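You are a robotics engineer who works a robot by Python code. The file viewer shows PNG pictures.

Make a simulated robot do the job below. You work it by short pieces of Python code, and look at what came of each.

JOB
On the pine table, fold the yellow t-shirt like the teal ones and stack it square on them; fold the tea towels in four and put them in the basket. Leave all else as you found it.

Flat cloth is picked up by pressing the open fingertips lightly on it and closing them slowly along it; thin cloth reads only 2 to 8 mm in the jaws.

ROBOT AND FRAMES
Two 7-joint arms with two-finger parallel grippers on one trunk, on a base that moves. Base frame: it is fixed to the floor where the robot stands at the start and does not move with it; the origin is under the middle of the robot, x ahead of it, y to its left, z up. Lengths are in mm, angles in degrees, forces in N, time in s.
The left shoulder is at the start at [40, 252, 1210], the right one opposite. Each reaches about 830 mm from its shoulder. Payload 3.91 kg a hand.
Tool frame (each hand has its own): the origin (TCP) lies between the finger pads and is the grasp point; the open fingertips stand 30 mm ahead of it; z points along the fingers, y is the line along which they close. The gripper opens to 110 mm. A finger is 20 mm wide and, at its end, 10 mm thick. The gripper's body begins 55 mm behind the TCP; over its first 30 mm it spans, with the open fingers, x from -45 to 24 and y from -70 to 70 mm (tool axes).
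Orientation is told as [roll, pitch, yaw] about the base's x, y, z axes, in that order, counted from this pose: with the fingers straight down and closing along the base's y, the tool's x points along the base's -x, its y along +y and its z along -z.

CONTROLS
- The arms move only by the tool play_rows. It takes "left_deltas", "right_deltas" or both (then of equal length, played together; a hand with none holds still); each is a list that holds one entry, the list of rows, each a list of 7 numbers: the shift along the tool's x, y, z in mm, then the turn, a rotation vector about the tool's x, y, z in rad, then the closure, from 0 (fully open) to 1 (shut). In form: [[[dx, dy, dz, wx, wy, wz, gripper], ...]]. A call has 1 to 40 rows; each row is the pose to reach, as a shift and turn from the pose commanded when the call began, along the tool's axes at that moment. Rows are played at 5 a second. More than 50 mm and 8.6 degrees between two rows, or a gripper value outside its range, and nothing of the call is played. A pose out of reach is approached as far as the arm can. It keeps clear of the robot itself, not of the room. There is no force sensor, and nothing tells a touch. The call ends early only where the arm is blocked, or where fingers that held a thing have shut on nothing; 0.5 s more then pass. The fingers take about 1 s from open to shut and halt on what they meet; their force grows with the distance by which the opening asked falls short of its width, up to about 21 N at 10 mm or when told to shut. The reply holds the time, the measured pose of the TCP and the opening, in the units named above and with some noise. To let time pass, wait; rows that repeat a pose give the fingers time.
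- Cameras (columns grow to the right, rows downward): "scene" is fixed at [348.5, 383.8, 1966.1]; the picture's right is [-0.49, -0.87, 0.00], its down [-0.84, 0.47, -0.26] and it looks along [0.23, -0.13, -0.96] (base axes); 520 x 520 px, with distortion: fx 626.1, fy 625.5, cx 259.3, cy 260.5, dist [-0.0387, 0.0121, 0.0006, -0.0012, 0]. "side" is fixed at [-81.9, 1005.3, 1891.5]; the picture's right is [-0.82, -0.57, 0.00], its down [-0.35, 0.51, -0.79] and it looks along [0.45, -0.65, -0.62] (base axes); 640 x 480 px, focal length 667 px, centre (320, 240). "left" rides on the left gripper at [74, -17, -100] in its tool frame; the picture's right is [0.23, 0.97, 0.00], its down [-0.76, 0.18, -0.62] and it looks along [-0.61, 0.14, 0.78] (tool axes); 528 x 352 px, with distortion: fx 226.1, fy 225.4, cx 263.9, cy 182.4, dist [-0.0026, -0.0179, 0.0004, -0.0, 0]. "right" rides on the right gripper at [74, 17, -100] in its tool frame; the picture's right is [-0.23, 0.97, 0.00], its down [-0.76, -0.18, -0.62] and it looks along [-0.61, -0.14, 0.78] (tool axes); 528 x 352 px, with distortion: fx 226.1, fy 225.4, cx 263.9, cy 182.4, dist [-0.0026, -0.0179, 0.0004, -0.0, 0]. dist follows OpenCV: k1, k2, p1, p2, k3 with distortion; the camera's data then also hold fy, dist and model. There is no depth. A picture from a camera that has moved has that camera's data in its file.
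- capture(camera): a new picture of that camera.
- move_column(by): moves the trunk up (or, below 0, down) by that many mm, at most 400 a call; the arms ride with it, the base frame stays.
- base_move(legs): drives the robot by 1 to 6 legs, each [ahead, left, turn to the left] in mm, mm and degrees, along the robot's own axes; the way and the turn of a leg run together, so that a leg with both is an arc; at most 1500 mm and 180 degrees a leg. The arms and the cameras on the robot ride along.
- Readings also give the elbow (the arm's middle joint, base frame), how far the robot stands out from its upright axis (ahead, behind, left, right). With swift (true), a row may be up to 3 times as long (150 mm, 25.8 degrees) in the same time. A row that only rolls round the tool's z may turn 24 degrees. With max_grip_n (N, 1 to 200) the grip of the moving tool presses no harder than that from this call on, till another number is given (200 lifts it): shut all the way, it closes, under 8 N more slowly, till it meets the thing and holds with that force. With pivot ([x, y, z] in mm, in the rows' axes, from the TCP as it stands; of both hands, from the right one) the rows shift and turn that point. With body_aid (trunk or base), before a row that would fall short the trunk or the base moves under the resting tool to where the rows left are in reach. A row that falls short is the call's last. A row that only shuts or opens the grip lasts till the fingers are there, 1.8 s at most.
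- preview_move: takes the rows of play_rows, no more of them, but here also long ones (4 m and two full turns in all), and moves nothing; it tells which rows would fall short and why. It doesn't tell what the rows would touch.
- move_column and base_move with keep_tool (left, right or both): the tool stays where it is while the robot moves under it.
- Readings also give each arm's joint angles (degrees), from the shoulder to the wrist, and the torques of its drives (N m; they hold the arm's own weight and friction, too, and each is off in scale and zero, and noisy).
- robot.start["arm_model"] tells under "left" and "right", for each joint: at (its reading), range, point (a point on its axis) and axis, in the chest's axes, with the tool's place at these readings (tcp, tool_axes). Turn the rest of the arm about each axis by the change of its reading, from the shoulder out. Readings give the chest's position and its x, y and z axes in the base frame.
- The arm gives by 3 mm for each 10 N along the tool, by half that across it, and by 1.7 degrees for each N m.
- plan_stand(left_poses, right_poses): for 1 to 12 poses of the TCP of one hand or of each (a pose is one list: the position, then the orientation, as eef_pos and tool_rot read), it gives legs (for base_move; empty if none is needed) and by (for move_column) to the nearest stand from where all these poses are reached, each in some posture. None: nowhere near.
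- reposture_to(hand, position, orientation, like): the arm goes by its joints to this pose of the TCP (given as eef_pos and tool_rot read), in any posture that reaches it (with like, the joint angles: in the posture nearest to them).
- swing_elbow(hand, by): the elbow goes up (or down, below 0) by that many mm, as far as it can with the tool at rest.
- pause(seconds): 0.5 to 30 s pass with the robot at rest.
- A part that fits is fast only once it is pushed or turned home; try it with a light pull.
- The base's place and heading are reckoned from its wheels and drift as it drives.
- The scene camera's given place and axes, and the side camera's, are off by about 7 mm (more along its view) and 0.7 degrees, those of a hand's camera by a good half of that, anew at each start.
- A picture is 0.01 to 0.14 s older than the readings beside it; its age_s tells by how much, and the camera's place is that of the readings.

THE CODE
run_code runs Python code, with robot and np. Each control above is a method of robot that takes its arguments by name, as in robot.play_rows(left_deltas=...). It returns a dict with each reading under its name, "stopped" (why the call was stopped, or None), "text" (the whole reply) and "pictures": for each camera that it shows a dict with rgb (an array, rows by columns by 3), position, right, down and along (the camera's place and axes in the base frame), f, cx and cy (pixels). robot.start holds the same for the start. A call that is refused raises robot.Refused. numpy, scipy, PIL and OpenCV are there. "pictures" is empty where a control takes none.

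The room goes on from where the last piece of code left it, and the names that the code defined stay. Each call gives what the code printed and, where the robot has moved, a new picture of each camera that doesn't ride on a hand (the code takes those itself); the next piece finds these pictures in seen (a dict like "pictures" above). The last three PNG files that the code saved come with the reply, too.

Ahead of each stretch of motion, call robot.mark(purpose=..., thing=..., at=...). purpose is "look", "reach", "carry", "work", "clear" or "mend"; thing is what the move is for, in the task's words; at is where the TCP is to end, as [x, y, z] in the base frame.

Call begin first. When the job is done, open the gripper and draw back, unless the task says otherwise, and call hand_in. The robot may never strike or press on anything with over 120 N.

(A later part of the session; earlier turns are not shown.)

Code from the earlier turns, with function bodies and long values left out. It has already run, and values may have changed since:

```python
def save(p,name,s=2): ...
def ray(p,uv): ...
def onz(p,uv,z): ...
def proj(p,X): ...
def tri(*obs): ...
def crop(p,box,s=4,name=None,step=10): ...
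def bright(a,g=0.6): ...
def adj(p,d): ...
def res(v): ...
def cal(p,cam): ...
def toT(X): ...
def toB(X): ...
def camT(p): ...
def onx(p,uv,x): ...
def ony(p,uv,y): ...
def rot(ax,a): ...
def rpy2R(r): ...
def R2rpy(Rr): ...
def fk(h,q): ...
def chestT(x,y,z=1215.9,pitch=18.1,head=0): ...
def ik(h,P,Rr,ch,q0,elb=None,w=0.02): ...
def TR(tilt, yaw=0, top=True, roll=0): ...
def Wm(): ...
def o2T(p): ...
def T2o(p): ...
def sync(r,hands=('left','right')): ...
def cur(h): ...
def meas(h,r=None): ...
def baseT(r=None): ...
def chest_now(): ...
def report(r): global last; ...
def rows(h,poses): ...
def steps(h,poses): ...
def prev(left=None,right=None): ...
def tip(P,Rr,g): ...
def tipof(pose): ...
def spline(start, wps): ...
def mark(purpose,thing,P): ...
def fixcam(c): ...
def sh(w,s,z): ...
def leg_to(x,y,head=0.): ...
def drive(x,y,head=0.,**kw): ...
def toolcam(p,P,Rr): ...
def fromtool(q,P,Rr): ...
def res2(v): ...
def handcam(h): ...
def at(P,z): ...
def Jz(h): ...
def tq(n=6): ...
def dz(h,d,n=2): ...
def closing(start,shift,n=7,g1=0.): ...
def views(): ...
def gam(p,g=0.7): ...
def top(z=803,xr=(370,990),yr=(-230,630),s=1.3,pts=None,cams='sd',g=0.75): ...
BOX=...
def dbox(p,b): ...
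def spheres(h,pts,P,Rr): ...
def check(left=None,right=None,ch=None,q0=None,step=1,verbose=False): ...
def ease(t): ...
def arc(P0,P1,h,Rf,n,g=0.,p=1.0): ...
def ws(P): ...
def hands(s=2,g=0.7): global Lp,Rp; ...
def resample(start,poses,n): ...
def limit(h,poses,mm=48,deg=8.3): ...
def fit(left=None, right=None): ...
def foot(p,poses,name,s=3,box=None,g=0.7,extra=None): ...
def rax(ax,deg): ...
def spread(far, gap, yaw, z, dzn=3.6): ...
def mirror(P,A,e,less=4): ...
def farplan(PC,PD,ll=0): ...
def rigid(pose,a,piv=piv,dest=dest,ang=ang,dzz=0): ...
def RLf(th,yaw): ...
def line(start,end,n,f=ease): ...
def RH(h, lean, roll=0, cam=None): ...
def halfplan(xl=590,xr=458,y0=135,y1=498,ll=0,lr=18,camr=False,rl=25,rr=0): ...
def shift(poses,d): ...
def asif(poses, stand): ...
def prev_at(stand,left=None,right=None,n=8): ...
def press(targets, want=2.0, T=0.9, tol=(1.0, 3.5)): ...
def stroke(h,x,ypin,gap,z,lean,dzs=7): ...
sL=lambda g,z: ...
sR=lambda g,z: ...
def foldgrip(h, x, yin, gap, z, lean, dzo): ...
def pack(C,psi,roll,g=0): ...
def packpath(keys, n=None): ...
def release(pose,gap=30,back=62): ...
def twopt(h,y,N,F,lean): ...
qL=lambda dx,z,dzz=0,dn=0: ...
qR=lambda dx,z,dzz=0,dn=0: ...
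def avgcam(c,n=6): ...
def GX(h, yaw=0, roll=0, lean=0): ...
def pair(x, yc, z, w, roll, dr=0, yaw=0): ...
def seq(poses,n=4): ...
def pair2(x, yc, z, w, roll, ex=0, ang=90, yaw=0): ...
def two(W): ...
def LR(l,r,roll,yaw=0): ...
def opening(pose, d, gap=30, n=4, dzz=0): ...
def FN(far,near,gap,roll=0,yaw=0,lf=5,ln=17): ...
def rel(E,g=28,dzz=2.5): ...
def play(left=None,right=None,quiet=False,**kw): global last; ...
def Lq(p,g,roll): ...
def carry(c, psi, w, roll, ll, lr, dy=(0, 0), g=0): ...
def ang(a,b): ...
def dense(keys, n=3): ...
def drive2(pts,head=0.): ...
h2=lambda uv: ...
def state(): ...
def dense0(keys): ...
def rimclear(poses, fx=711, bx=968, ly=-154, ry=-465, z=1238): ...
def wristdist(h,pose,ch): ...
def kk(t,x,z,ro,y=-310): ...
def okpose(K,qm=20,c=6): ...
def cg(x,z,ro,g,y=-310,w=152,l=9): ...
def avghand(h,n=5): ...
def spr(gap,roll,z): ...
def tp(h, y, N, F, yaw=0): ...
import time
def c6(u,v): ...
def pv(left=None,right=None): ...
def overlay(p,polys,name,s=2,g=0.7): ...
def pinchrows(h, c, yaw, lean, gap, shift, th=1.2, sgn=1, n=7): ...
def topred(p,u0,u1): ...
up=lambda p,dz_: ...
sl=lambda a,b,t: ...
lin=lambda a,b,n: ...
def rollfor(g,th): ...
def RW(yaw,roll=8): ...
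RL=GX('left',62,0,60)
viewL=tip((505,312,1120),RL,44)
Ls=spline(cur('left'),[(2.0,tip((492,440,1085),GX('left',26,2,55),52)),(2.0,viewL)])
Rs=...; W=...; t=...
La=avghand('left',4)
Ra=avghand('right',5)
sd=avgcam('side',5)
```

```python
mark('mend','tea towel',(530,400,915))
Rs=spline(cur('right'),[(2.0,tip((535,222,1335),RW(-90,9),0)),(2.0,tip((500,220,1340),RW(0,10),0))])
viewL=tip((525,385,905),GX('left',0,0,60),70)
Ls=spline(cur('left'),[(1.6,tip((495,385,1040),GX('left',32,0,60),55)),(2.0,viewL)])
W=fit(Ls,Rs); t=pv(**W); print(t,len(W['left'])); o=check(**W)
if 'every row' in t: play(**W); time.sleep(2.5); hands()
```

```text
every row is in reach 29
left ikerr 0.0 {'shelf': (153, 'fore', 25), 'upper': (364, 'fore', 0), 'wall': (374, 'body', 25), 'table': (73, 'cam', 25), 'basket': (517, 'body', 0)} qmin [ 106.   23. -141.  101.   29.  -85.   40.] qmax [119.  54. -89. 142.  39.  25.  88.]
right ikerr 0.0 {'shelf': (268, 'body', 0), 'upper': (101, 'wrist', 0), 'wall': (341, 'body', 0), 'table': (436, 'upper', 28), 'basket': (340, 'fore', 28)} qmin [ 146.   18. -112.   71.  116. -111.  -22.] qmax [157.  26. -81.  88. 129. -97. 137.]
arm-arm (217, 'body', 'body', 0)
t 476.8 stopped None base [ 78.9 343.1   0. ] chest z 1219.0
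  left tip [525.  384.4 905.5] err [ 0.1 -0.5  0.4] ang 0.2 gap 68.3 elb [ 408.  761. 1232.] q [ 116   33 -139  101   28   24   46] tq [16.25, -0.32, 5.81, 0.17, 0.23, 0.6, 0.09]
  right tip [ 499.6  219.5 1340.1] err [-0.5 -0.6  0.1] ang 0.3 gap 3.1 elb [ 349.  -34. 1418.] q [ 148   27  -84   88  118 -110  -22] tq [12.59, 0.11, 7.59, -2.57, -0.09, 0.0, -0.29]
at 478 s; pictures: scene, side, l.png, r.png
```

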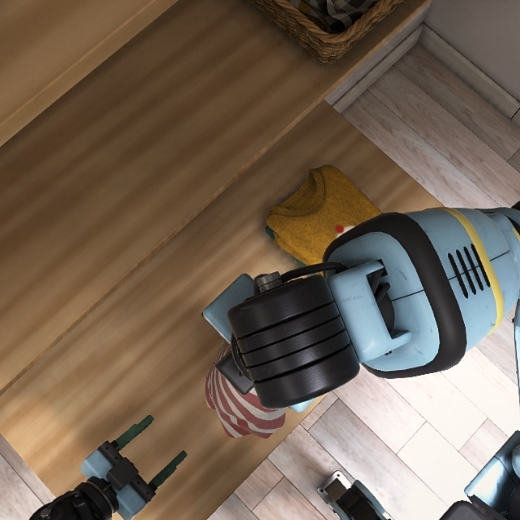

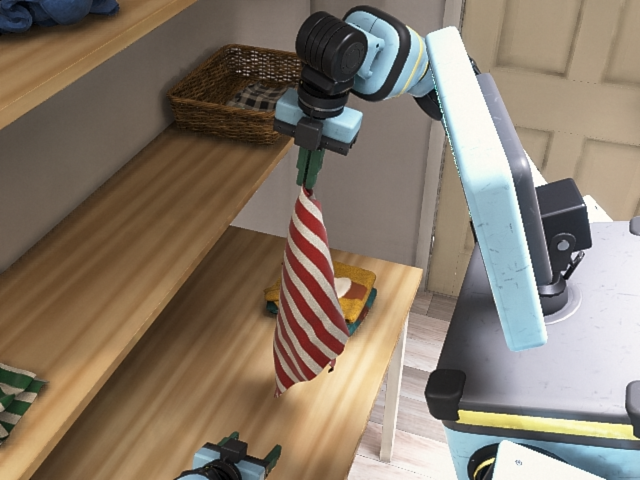

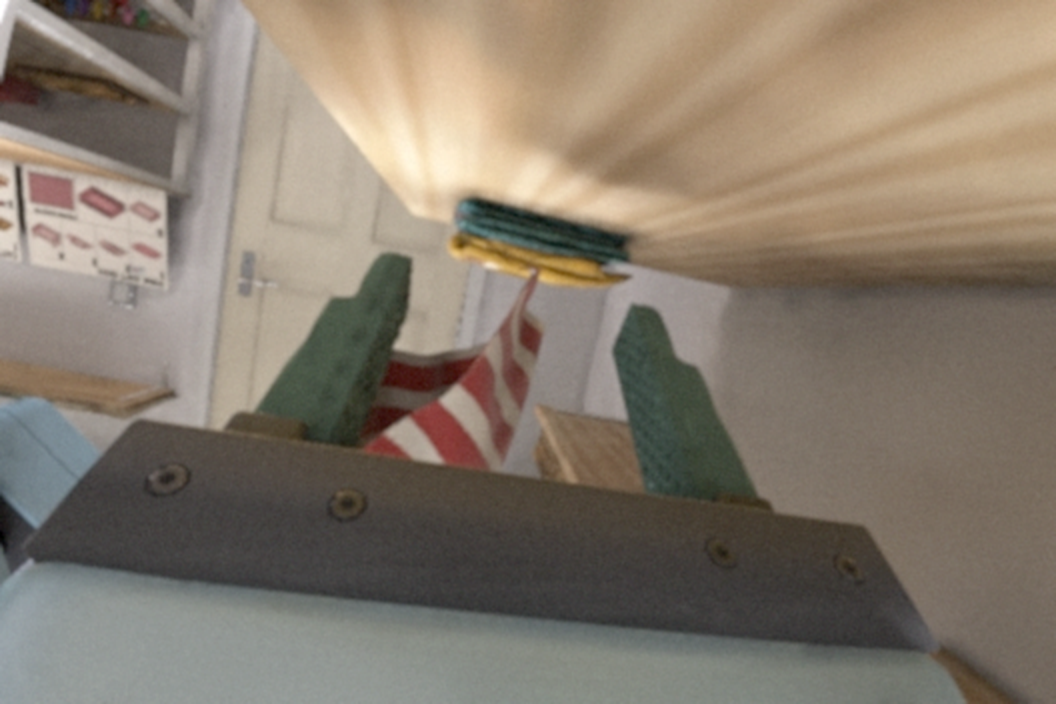

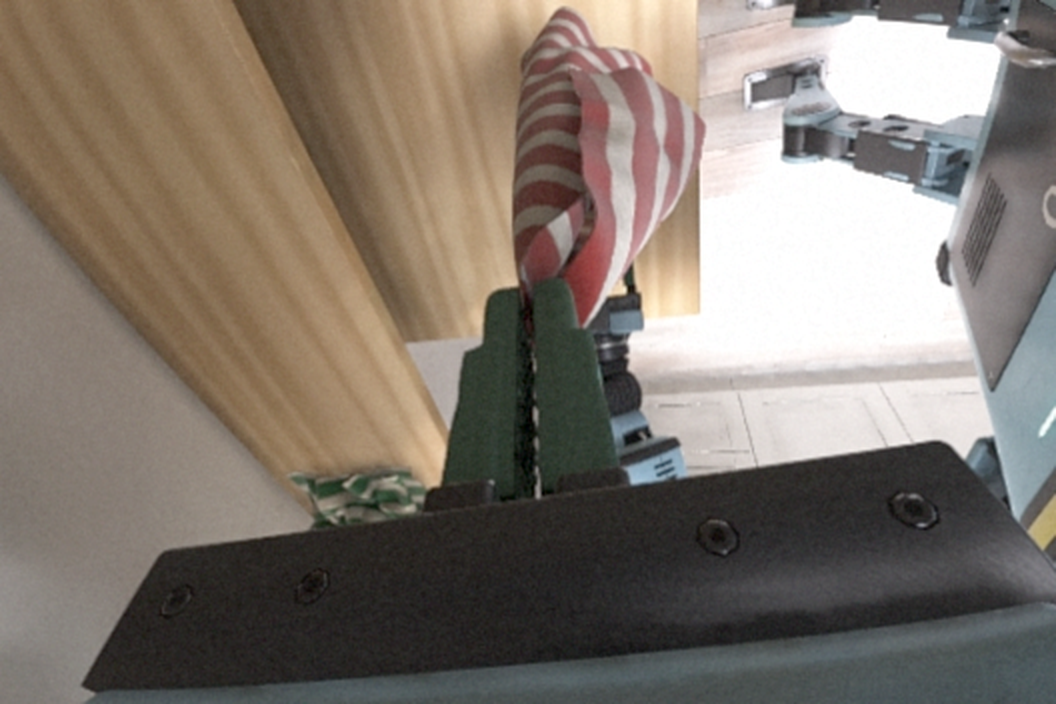

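```python
import time, inspect
S=avgcam('side'); C=avgcam('scene'); Lp=avghand('left'); Rp=avghand('right')
save(gam(S),'s.png',2); save(gam(Lp),'l.png',2); save(gam(Rp),'r.png',2)
print(tipof(cur('left')),tipof(cur('right')),baseT())
```

```text
[525. 385. 905.] [ 500.  220. 1340.] [7.89047517e+01 3.43068254e+02 1.76482779e-02]
at 478 s; pictures: s.png, l.png, r.png
```

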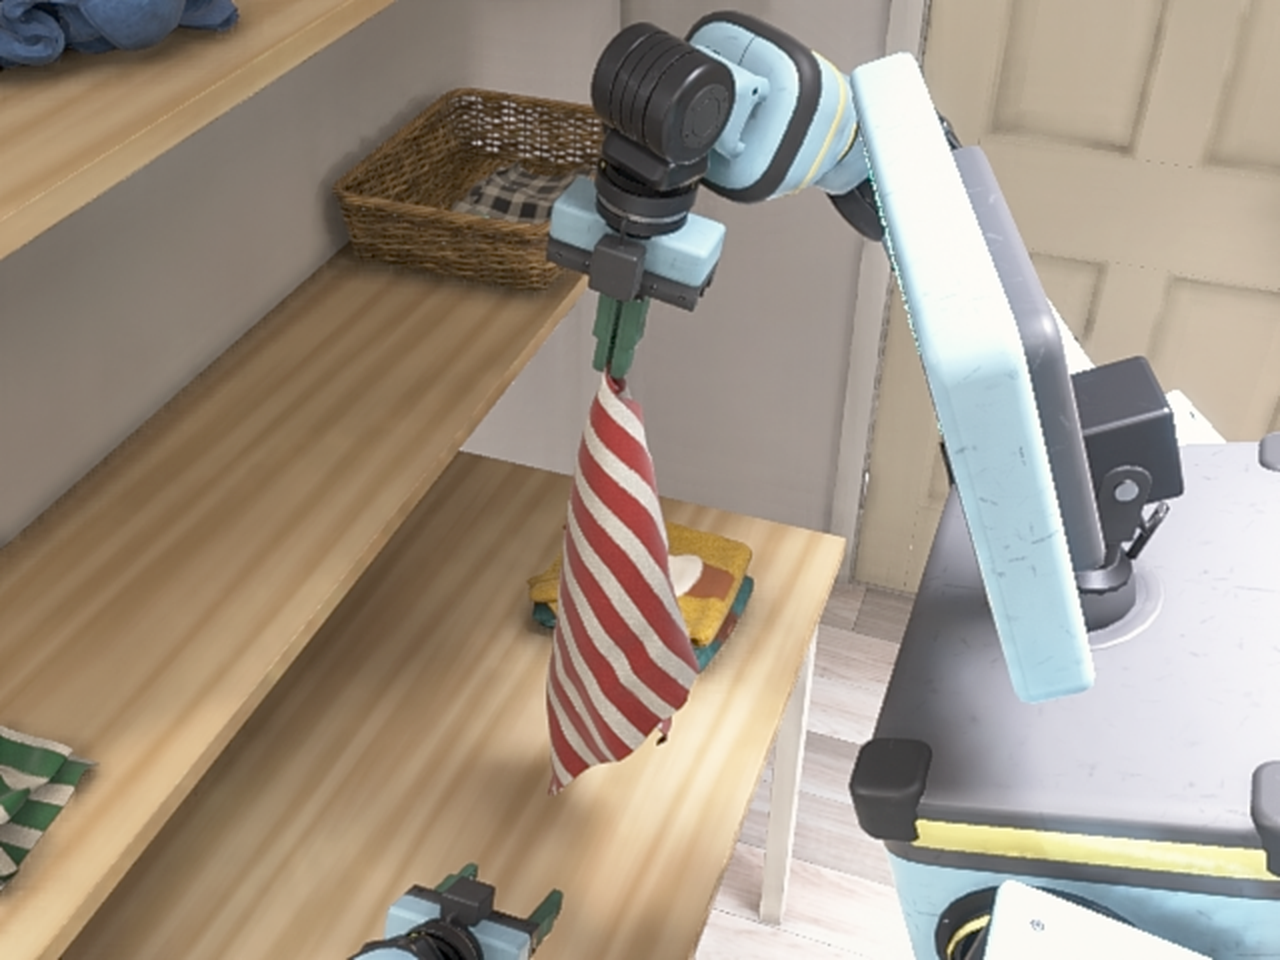

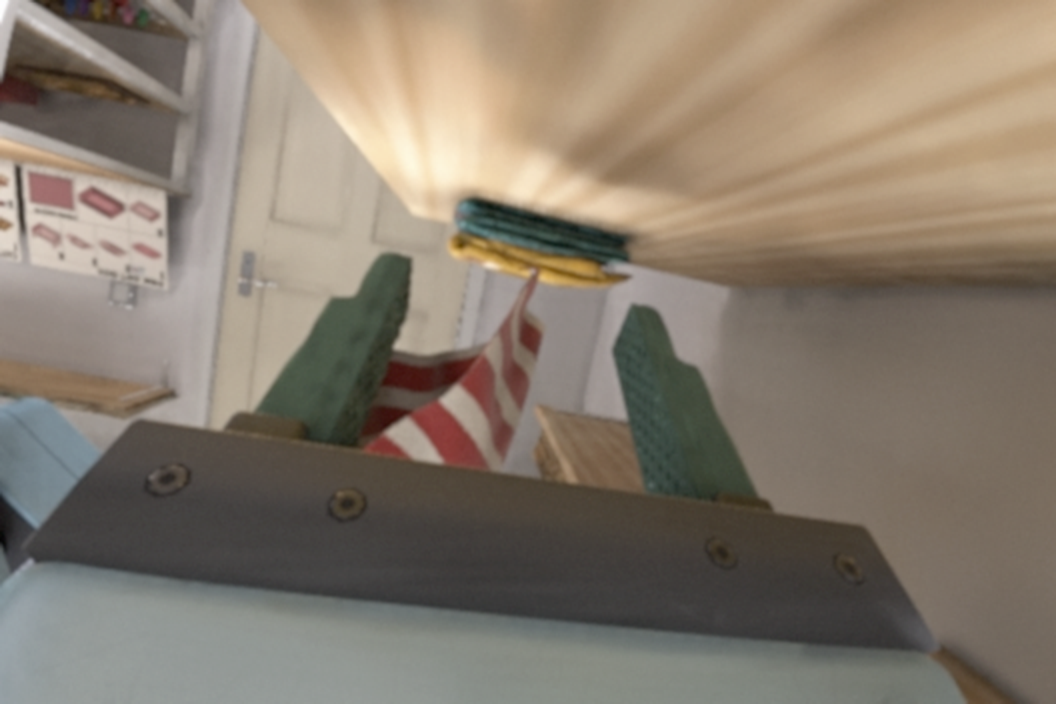

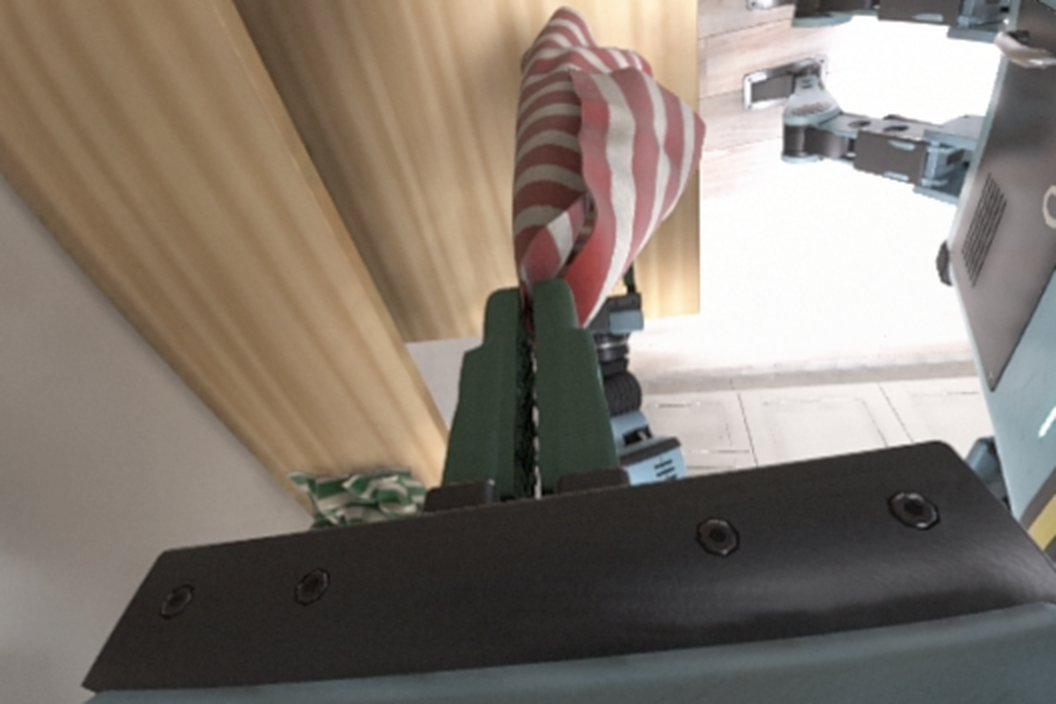

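```python
crop(gam(S),(255,335,355,415),10,'a.png'); crop(gam(Lp),(175,115,335,240),6,'b.png')
print(tri((S,h2((555,794))),(Lp,h2((535,270)))))
print(tri((S,h2((600,762))),(Lp,h2((490,343)))))
save(gam(C),'c.png',2)
print(Lp['position'],S['position'])
```

```text
(array([542.7, 261.4, 885.1]), [1.2, 1.2])
(array([513.9, 246.3, 932. ]), [10.3, 10.3])
[510.52012763 535.76172926 903.16981415] [ 196.39568177  989.68842379 1889.40200469]
at 478 s; pictures: a.png, b.png, c.png
```

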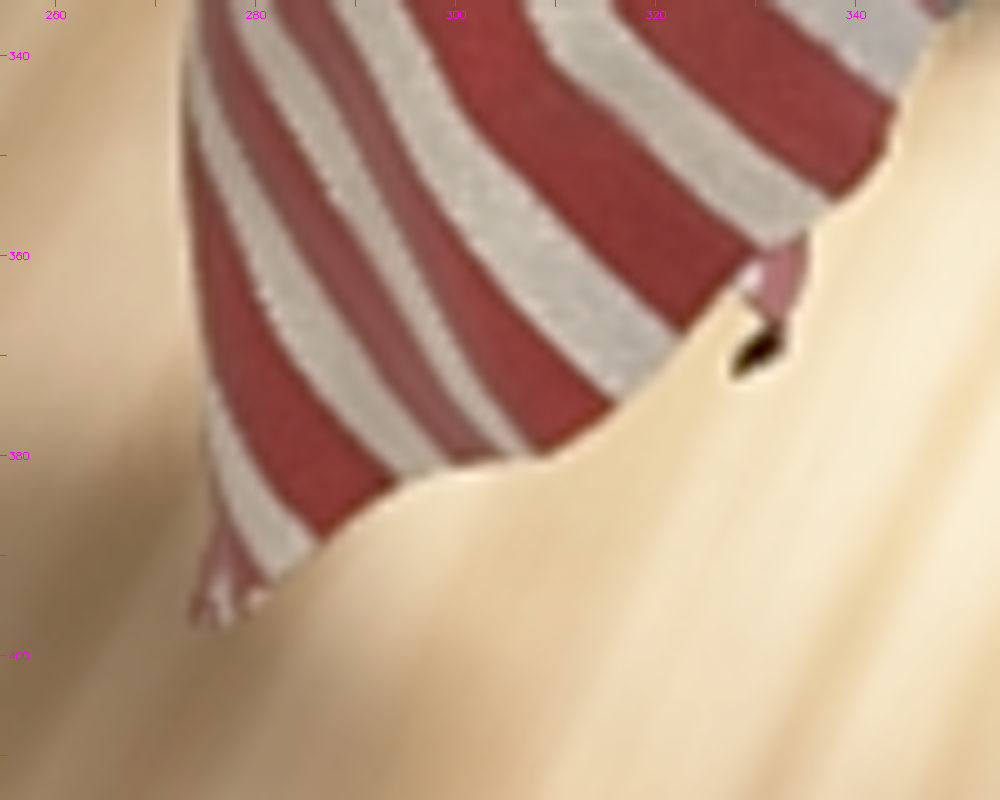

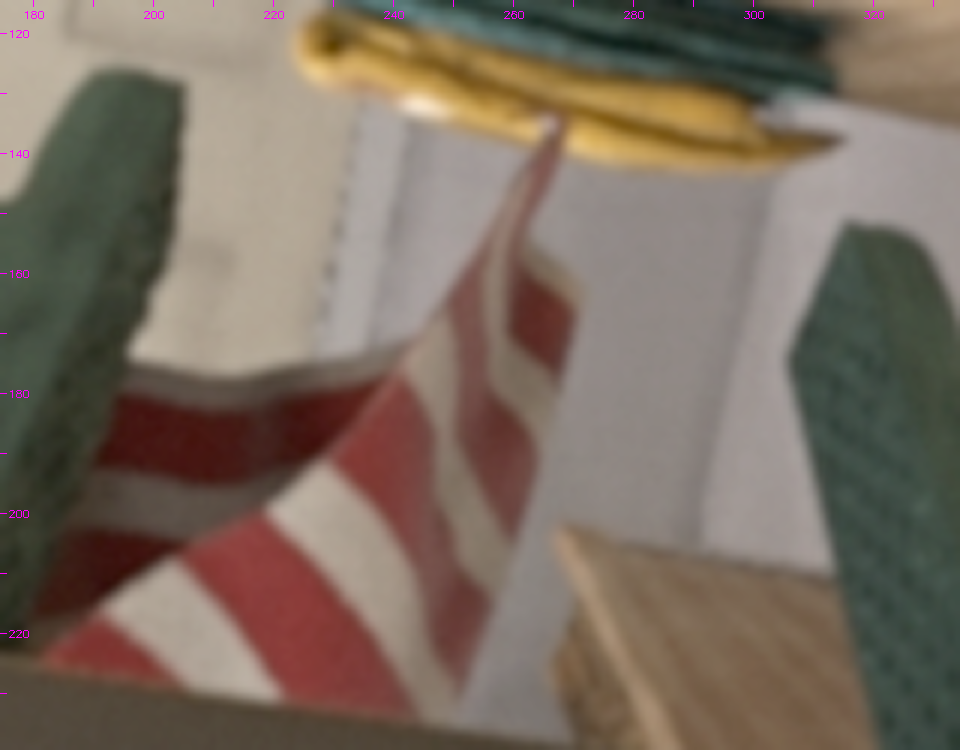

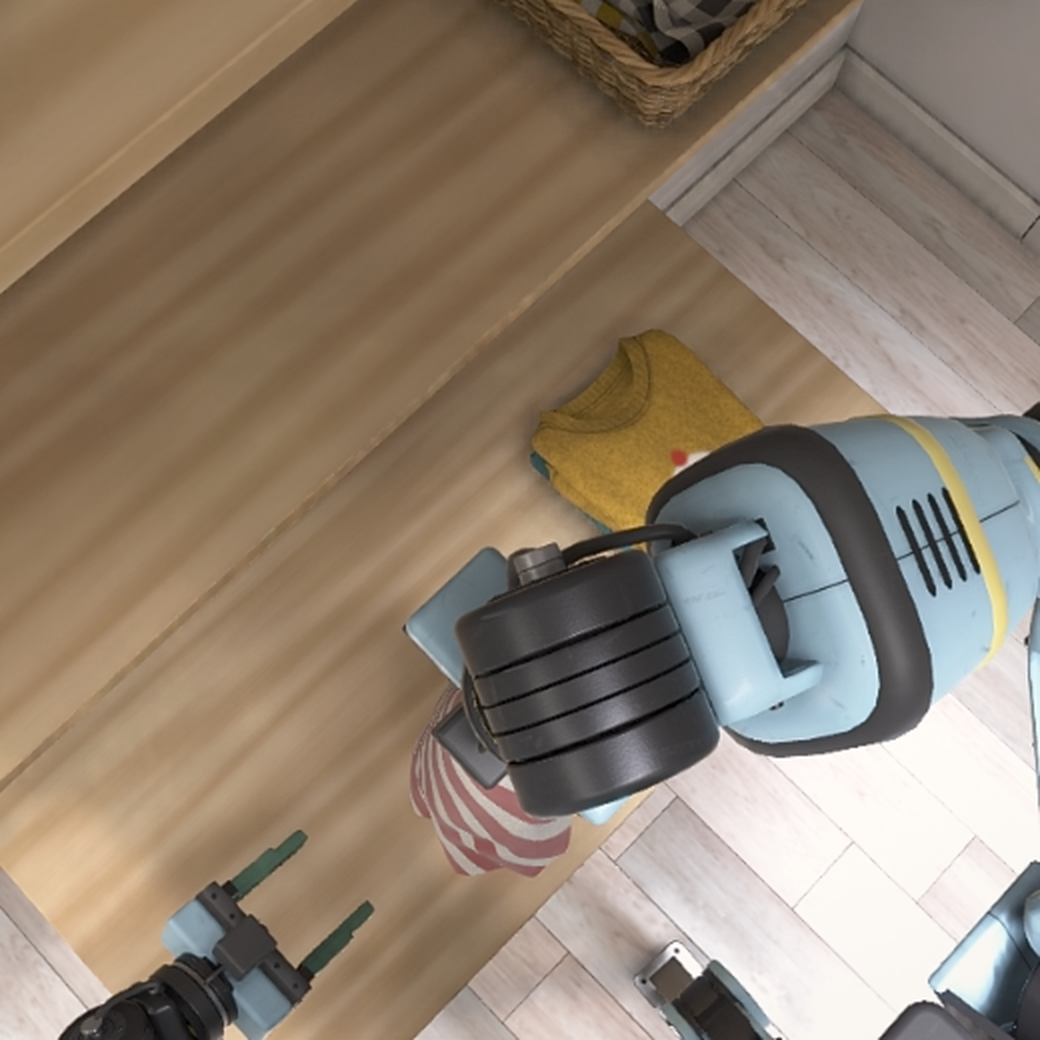

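```python
a=[(276,397),(281,393),(286,389),(294,383),(299,381),(305,380.5),(308,380),(316,375),(323,368),(330,360)]
b=[(266,134),(262,144),(255,158),(249,166),(241,177),(229,192),(219,200),(204,208),(192,217),(182,224)]
for i,u in enumerate(a):
    print(u,[ (j,)+tuple(map(str,tri((S,u),(Lp,b[j])))) for j in range(max(0,i-2),min(len(b),i+2))])
print(onz(C,h2((460,875)),1000),onz(C,h2((540,875)),1050),onz(C,h2((412,800)),900))
print(proj(C,[542.7,261.4,885.1])*2)
```

```text
(276, 397) [(0, '[542.7 263.  885.1]', '[3.1, 3.1]'), (1, '[538.9 272.  897.7]', '[2.5, 2.5]')]
(281, 393) [(0, '[541.2 249.5 883.4]', '[0.1, 0.1]'), (1, '[537.2 259.1 896.6]', '[0.5, 0.5]'), (2, '[531.1 272.2 914.3]', '[0.4, 0.4]')]
(286, 389) [(0, '[539.7 235.8 881.7]', '[3.0, 3.0]'), (1, '[535.6 246.1 895.5]', '[3.5, 3.5]'), (2, '[529.2 260.  914.1]', '[3.4, 3.4]'), (3, '[524.5 268.  924.6]', '[2.3, 2.3]')]
(294, 383) [(1, '[532.6 225.9 893.8]', '[8.6, 8.6]'), (2, '[525.9 241.1 913.6]', '[8.4, 8.4]'), (3, '[520.9 249.7 924.9]', '[7.1, 7.1]'), (4, '[514.6 260.9 939.4]', '[5.7, 5.7]')]
(299, 381) [(2, '[522.9 232.7 913.1]', '[12.1, 12.1]'), (3, '[517.8 241.7 924.7]', '[10.8, 10.8]'), (4, '[511.4 253.2 939.5]', '[9.2, 9.2]'), (5, '[502.6 268.1 958.5]', '[6.7, 6.7]')]
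(305, 380.5) [(3, '[513.2 235.8 924. ]', '[15.8, 15.8]'), (4, '[506.8 247.5 939.1]', '[14.2, 14.2]'), (5, '[498.  262.6 958.5]', '[11.4, 11.4]'), (6, '[491.3 271.1 969. ]', '[8.2, 8.2]')]
(308, 380) [(4, '[504.6 244.3 939. ]', '[16.6, 16.6]'), (5, '[495.7 259.5 958.6]', '[13.8, 13.8]'), (6, '[489.  268.  969.2]', '[10.5, 10.5]'), (7, '[479.6 277.6 980.5]', '[4.8, 4.8]')]
(316, 375) [(5, '[490.8 244.7 960.6]', '[18.7, 18.7]'), (6, '[483.8 253.7 971.7]', '[15.2, 15.2]'), (7, '[474.  263.7 983.5]', '[9.2, 9.2]'), (8, '[466.8 273.4 994.7]', '[5.4, 5.4]')]
(323, 368) [(6, '[479.9 236.6 975.3]', '[18.5, 18.5]'), (7, '[469.6 247.3 987.8]', '[12.0, 12.0]'), (8, '[462.  257.7 999.6]', '[8.0, 8.0]'), (9, '[ 456.   265.6 1008.3]', '[4.7, 4.7]')]
(330, 360) [(7, '[465.3 229.1 992.7]', '[14.6, 14.6]'), (8, '[ 457.3  240.3 1005.1]', '[10.2, 10.2]'), (9, '[ 451.   248.9 1014.4]', '[6.7, 6.7]')]
[ 455.24323122  308.447405   1000.        ] [ 414.27256012  267.20015352 1050.        ] [528.31790168 297.43341732 900.        ]
[[431.55564396 757.44307151]]
at 478 s; pictures: none, as the robot has not moved
```

```python
G=tip((536,234,893),GX('left',0,0,62),56)
L=line(cur('left'),G,8)
print(pv(left=L)); 
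mark('reach','red tea towel, lowest corner',G[0])
r=play(left=L)
S=avgcam('side',4); Lp=avghand('left',4); C=avgcam('scene',4)
save(gam(Lp),'l.png',2); crop(gam(S),(220,320,380,460),6,'a.png'); crop(gam(C),(150,320,310,480),6,'b.png')
```

```text
every row is in reach
t 480.5 stopped None base [ 78.9 343.    0. ] chest z 1219.0
  left tip [535.9 233.4 893. ] err [-0.2 -0.6  0.1] ang 0.3 gap 55.8 elb [ 445.  654. 1185.] q [ 106   14 -127   89   32   15   49] tq [17.34, -0.55, 6.83, -0.19, 0.11, 0.67, 0.06]
  right tip [ 499.6  219.5 1340.1] err [-0.5 -0.6  0.1] ang 0.4 gap 3.1 elb [ 349.  -34. 1418.] q [ 148   27  -84   88  118 -110  -22] tq [12.42, 0.24, 7.47, -2.81, -0.15, -0.07, -0.32]
at 482 s; pictures: scene, side, l.png, a.png, b.png
```

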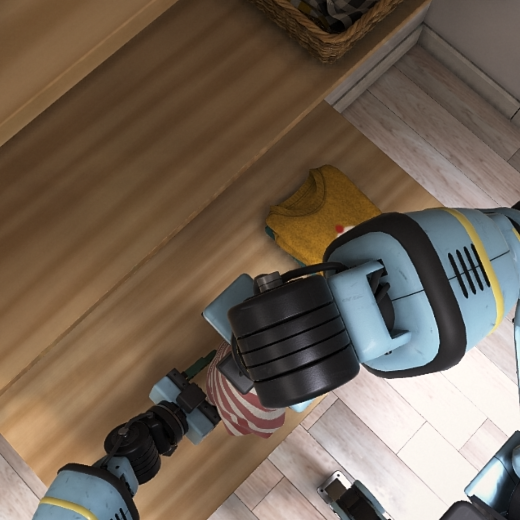

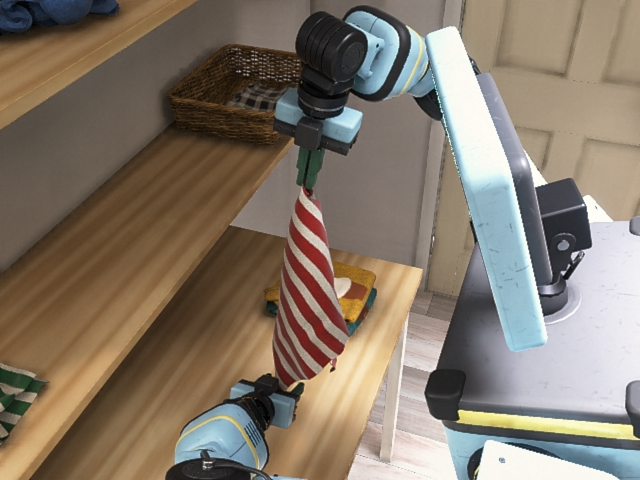

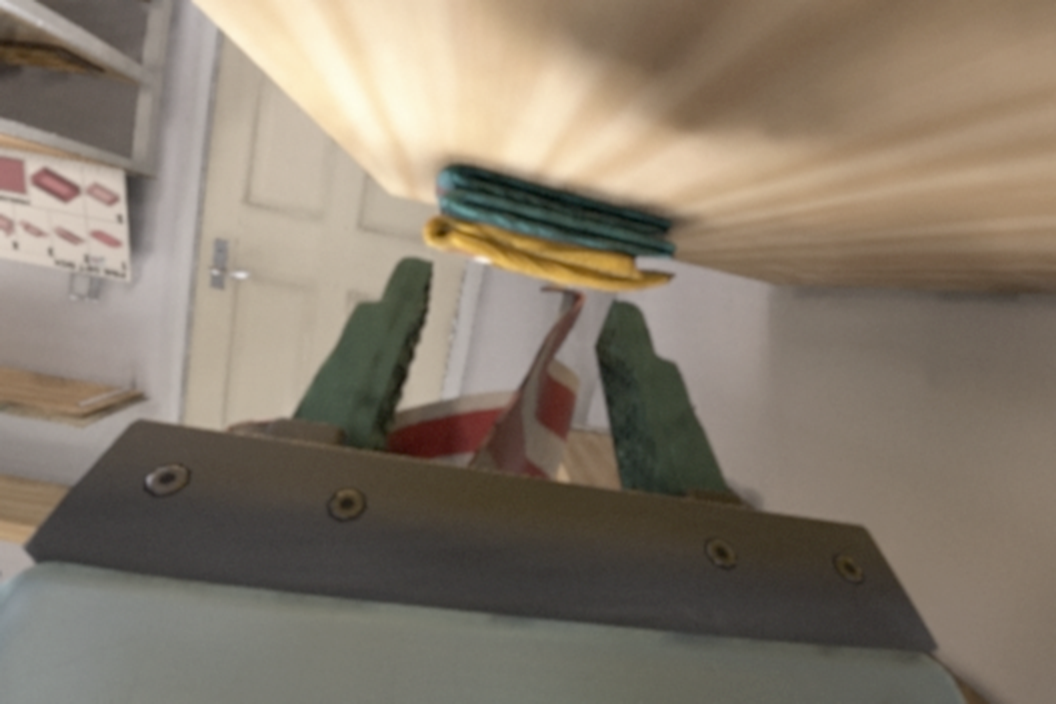

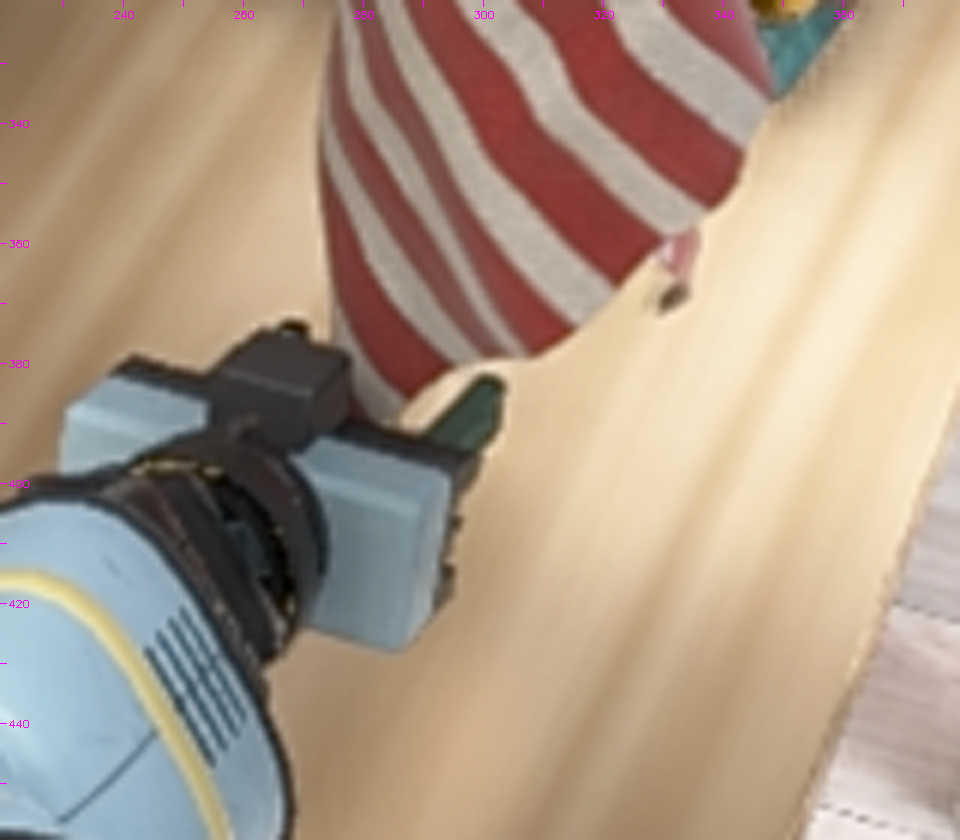

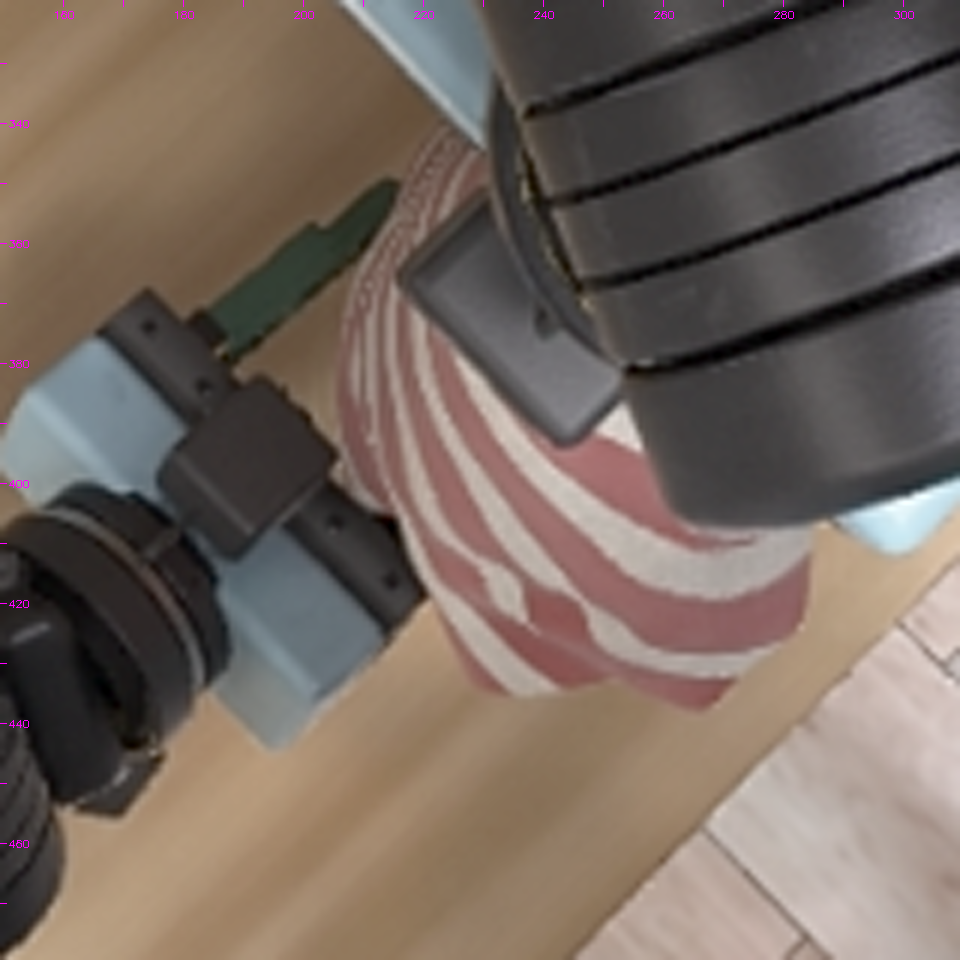

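```python
crop(gam(Lp),(190,115,340,245),6,'b.png')
P_,R_,g_=cur('left')
for uv in [(578,293),(545,289),(548,350),(497,430),(575,378)]:
    o,v=ray(Lp,h2(uv))
    print(uv,[(int(y),((o+v*(y-o[1])/v[1])).round().tolist(),(((o+v*(y-o[1])/v[1])-P_)@R_).round().tolist()) for y in(235,250,265)])
print(tri((S,(276,397)),(Lp,h2((575,293)))))
```

```text
(578, 293) [(235, [554.0, 235.0, 885.0], [7.0, 18.0, 33.0]), (250, [551.0, 250.0, 885.0], [14.0, 15.0, 20.0]), (265, [547.0, 265.0, 885.0], [21.0, 11.0, 6.0])]
(545, 289) [(235, [543.0, 235.0, 886.0], [7.0, 7.0, 32.0]), (250, [541.0, 250.0, 886.0], [14.0, 5.0, 19.0]), (265, [538.0, 265.0, 886.0], [21.0, 2.0, 6.0])]
(548, 350) [(235, [548.0, 235.0, 906.0], [-11.0, 12.0, 23.0]), (250, [545.0, 250.0, 904.0], [-2.0, 9.0, 11.0]), (265, [543.0, 265.0, 902.0], [7.0, 7.0, -2.0])]
(497, 430) [(235, [536.0, 235.0, 937.0], [-38.0, 0.0, 9.0]), (250, [535.0, 250.0, 932.0], [-27.0, -1.0, -2.0]), (265, [533.0, 265.0, 927.0], [-15.0, -3.0, -13.0])]
(575, 378) [(235, [559.0, 235.0, 914.0], [-18.0, 23.0, 19.0]), (250, [555.0, 250.0, 911.0], [-8.0, 19.0, 7.0]), (265, [552.0, 265.0, 908.0], [1.0, 16.0, -5.0])]
(array([546.4, 262.9, 885.4]), [0.5, 0.5])
at 482 s; pictures: b.png
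```

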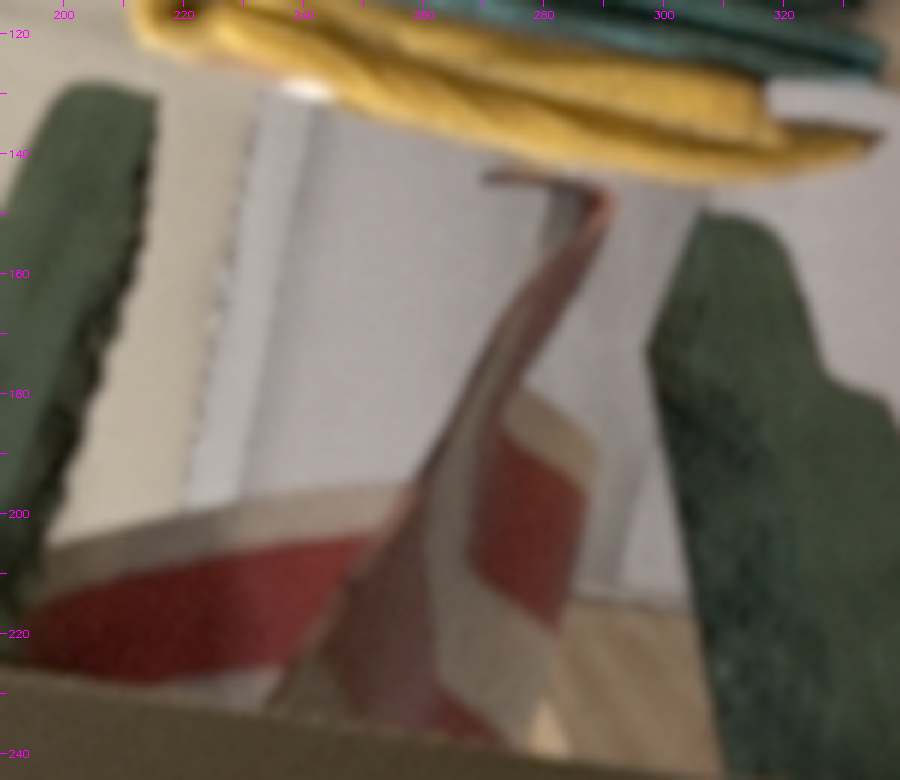

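```python
def diag(c,phi,w,yaw,rl,rr,ll,lr):
    # c: middle of the tips; phi: elevation of the left tip seen from the right one
    e=rot('z',yaw)@np.array([0,np.cos(np.radians(phi)),np.sin(np.radians(phi))]); c=np.array(c,float)
    return tip(c+e*w/2,GX('left',yaw,rl,ll),0),tip(c-e*w/2,GX('right',yaw,rr,lr),0)
cl=closing(cur('left'),(5,0,0),n=5)
W=[(1.2,diag((510,290,1130),-60,440,-15,3,10,48,10)),(1.2,diag((490,355,1125),-30,442,-15,6,10,32,18)),(1.4,diag((465,400,1105),0,448,-15,10,10,18,22))]
for t,p in W: print(tipof(p[0]).round(),tipof(p[1]).round())
Q=fit(spline(cl[-1],[(t,p[0]) for t,p in W]),spline(cur('right'),[(t,p[1]) for t,p in W]))
print(len(Q['left']),[round(np.linalg.norm(tipof(a)-tipof(b))) for a,b in zip(Q['left'],Q['right'])])
o=check(**Q); print(pv(**Q))
W2=[(0.8,diag((480,396,1040),0,448,-15,12,12,18,20)),(1.2,diag((590,366,915),0,448,-15,20,16,14,14)),(1.0,diag((668,345,842),-3,448,-15,26,18,10,8))]
for t,p in W2: print(tipof(p[0]).round(),tipof(p[1]).round())
Q2=dict(left=spline(Q['left'][-1],[(t,p[0]) for t,p in W2]),right=spline(Q['right'][-1],[(t,p[1]) for t,p in W2]))
o2=check(**Q2,q0={'left':o['qleft'],'right':o['qright']}); print(pv(Q['left']+Q2['left'],Q['right']+Q2['right'])); print(BOX)
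```

```text
[538. 396. 939.] [ 482.  184. 1321.]
[ 540.  540. 1015.] [ 440.  170. 1236.]
[ 523.  616. 1105.] [ 407.  184. 1105.]
19 [447, 442, 437, 436, 438, 440, 441, 440, 440, 441, 442, 442, 440, 438, 437, 439, 443, 446, 448]
left ikerr 0.0 {'shelf': (75, 'body', 11), 'upper': (263, 'wrist', 18), 'wall': (346, 'body', 5), 'table': (60, 'cam', 0), 'basket': (496, 'body', 0)} qmin [ 108.   15. -147.   88.  -49.   18.   50.] qmax [ 165.   54. -129.  111.   32.   60.  105.]
right ikerr 2.0 {'shelf': (246, 'body', 17), 'upper': (165, 'body', 0), 'wall': (420, 'body', 0), 'table': (368, 'cam', 18), 'basket': (337, 'fore', 18)} qmin [ 129.   27.  -90.   88.   99. -109.  -22.] qmax [148.  61. -82. 144. 120. -72.   8.]
arm-arm (377, 'fore', 'body', 0)
right hand would fall short: row 19 (row 19: joint 4 at its end (1 is at the shoulder); short by 4.0 mm and 0.0 degrees; the last pose is in reach with the trunk moved by -50.0 mm; with body_aid the robot looks for a place from which the rows are in reach)
[ 538.  612. 1040.] [ 422.  180. 1040.]
[648. 582. 915.] [532. 150. 915.]
[726. 561. 830.] [610. 129. 854.]
left ikerr 0.0 {'shelf': (46, 'wrist', 11), 'upper': (268, 'wrist', 0), 'wall': (225, 'body', 14), 'table': (76, 'body', 14), 'basket': (710, 'body', 14)} qmin [ 112.   27. -147.   70.  -60.   22.  100.] qmax [ 164.   54. -138.  112.  -49.   59.  106.]
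right ikerr 7.7 {'shelf': (121, 'wrist', 14), 'upper': (377, 'wrist', 0), 'wall': (329, 'body', 14), 'table': (111, 'body', 14), 'basket': (227, 'fore', 14)} qmin [ 104.   43. -111.  102.   63.  -72.   -6.] qmax [128.  61. -91. 144.  97. -56.  10.]
arm-arm (385, 'upper', 'body', 0)
right hand would fall short: row 19, 20, 21, 22, 23 (row 19: joint 4 at its end (1 is at the shoulder); short by 4.0 mm and 0.0 degrees; another posture of the arm reaches the last pose; with body_aid the robot looks for a place from which the rows are in reach)
{'shelf': ((699, -482, 1130), (990, 787, 1155)), 'upper': ((699, -482, 1563), (990, 787, 1586)), 'wall': ((982, -1200, 0), (1100, 1500, 2500)), 'table': ((386, -296, 770), (980, 603, 800)), 'basket': ((700, -470, 1150), (975, -148, 1246))}
at 482 s; pictures: scene, side
```

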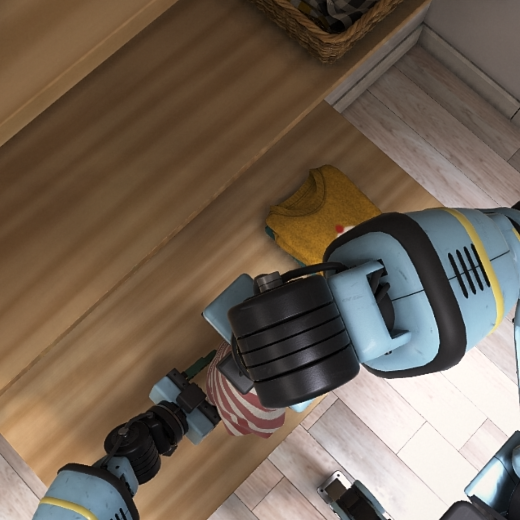

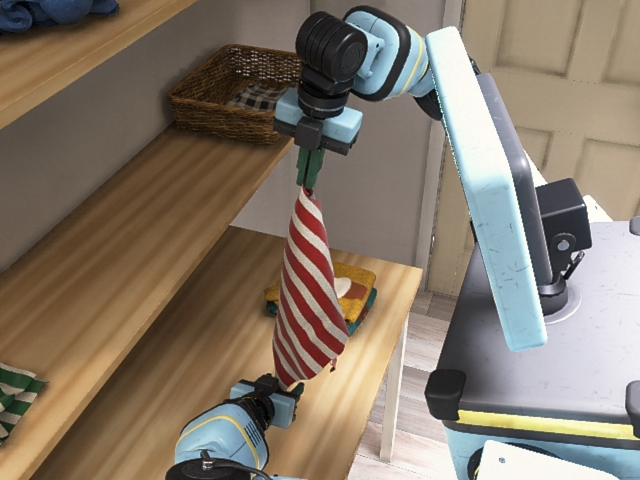

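```python
W=[(1.2,diag((510,290,1130),-60,440,-15,3,8,48,10)),(1.2,diag((495,355,1125),-30,442,-15,6,5,32,16)),(1.4,diag((476,400,1105),0,448,-15,10,3,18,20))]
Q=fit(spline(cl[-1],[(t,p[0]) for t,p in W]),spline(cur('right'),[(t,p[1]) for t,p in W]))
t_=pv(**Q); print(t_)
mark('reach','red tea towel, lowest corner',cl[-1][0])
r=play(left=cl+[cl[-1]])
if r['left_finger_gap']>1.2 and 'every row' in t_:
    mark('work','red tea towel: stretch the diagonal',Q['left'][-1][0])
    r=play(**Q)
S=avgcam('side',4); save(gam(S),'s.png',2); hands()
```

```text
every row is in reach
t 483.7 stopped None base [ 78.9 343.    0. ] chest z 1219.0
  left tip [541.2 233.2 893.2] err [ 0.1 -0.9  0.3] ang 0.3 gap 2.0 elb [ 446.  652. 1186.] q [ 106   14 -128   88   32   16   49] tq [18.05, -0.5, 6.37, -0.3, 0.13, 0.63, 0.14]
  right tip [ 499.7  219.4 1340.1] err [-0.4 -0.7  0.1] ang 0.4 gap 3.1 elb [ 349.  -34. 1418.] q [ 148   27  -84   88  118 -110  -22] tq [12.77, -0.17, 7.3, -2.81, -0.17, -0.08, -0.32]
t 488.3 stopped None base [ 78.9 343.    0. ] chest z 1219.4
  left tip [ 533.4  615.8 1104.9] err [-0.7 -0.6 -0.1] ang 0.4 gap 2.0 elb [ 269.  877. 1311.] q [ 145   62 -120  109  -61   71  114] tq [12.78, -6.06, 7.35, -2.9, 0.0, -0.1, 0.13]
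  right tip [ 417.1  183.9 1105.3] err [-0.9  0.1  0.2] ang 0.3 gap 3.1 elb [ 297. -181. 1283.] q [129  60 -92 137 106 -73   3] tq [8.85, -2.19, 7.28, -1.34, -0.12, -0.25, -0.22]
at 489 s; pictures: scene, side, s.png, l.png, r.png
```

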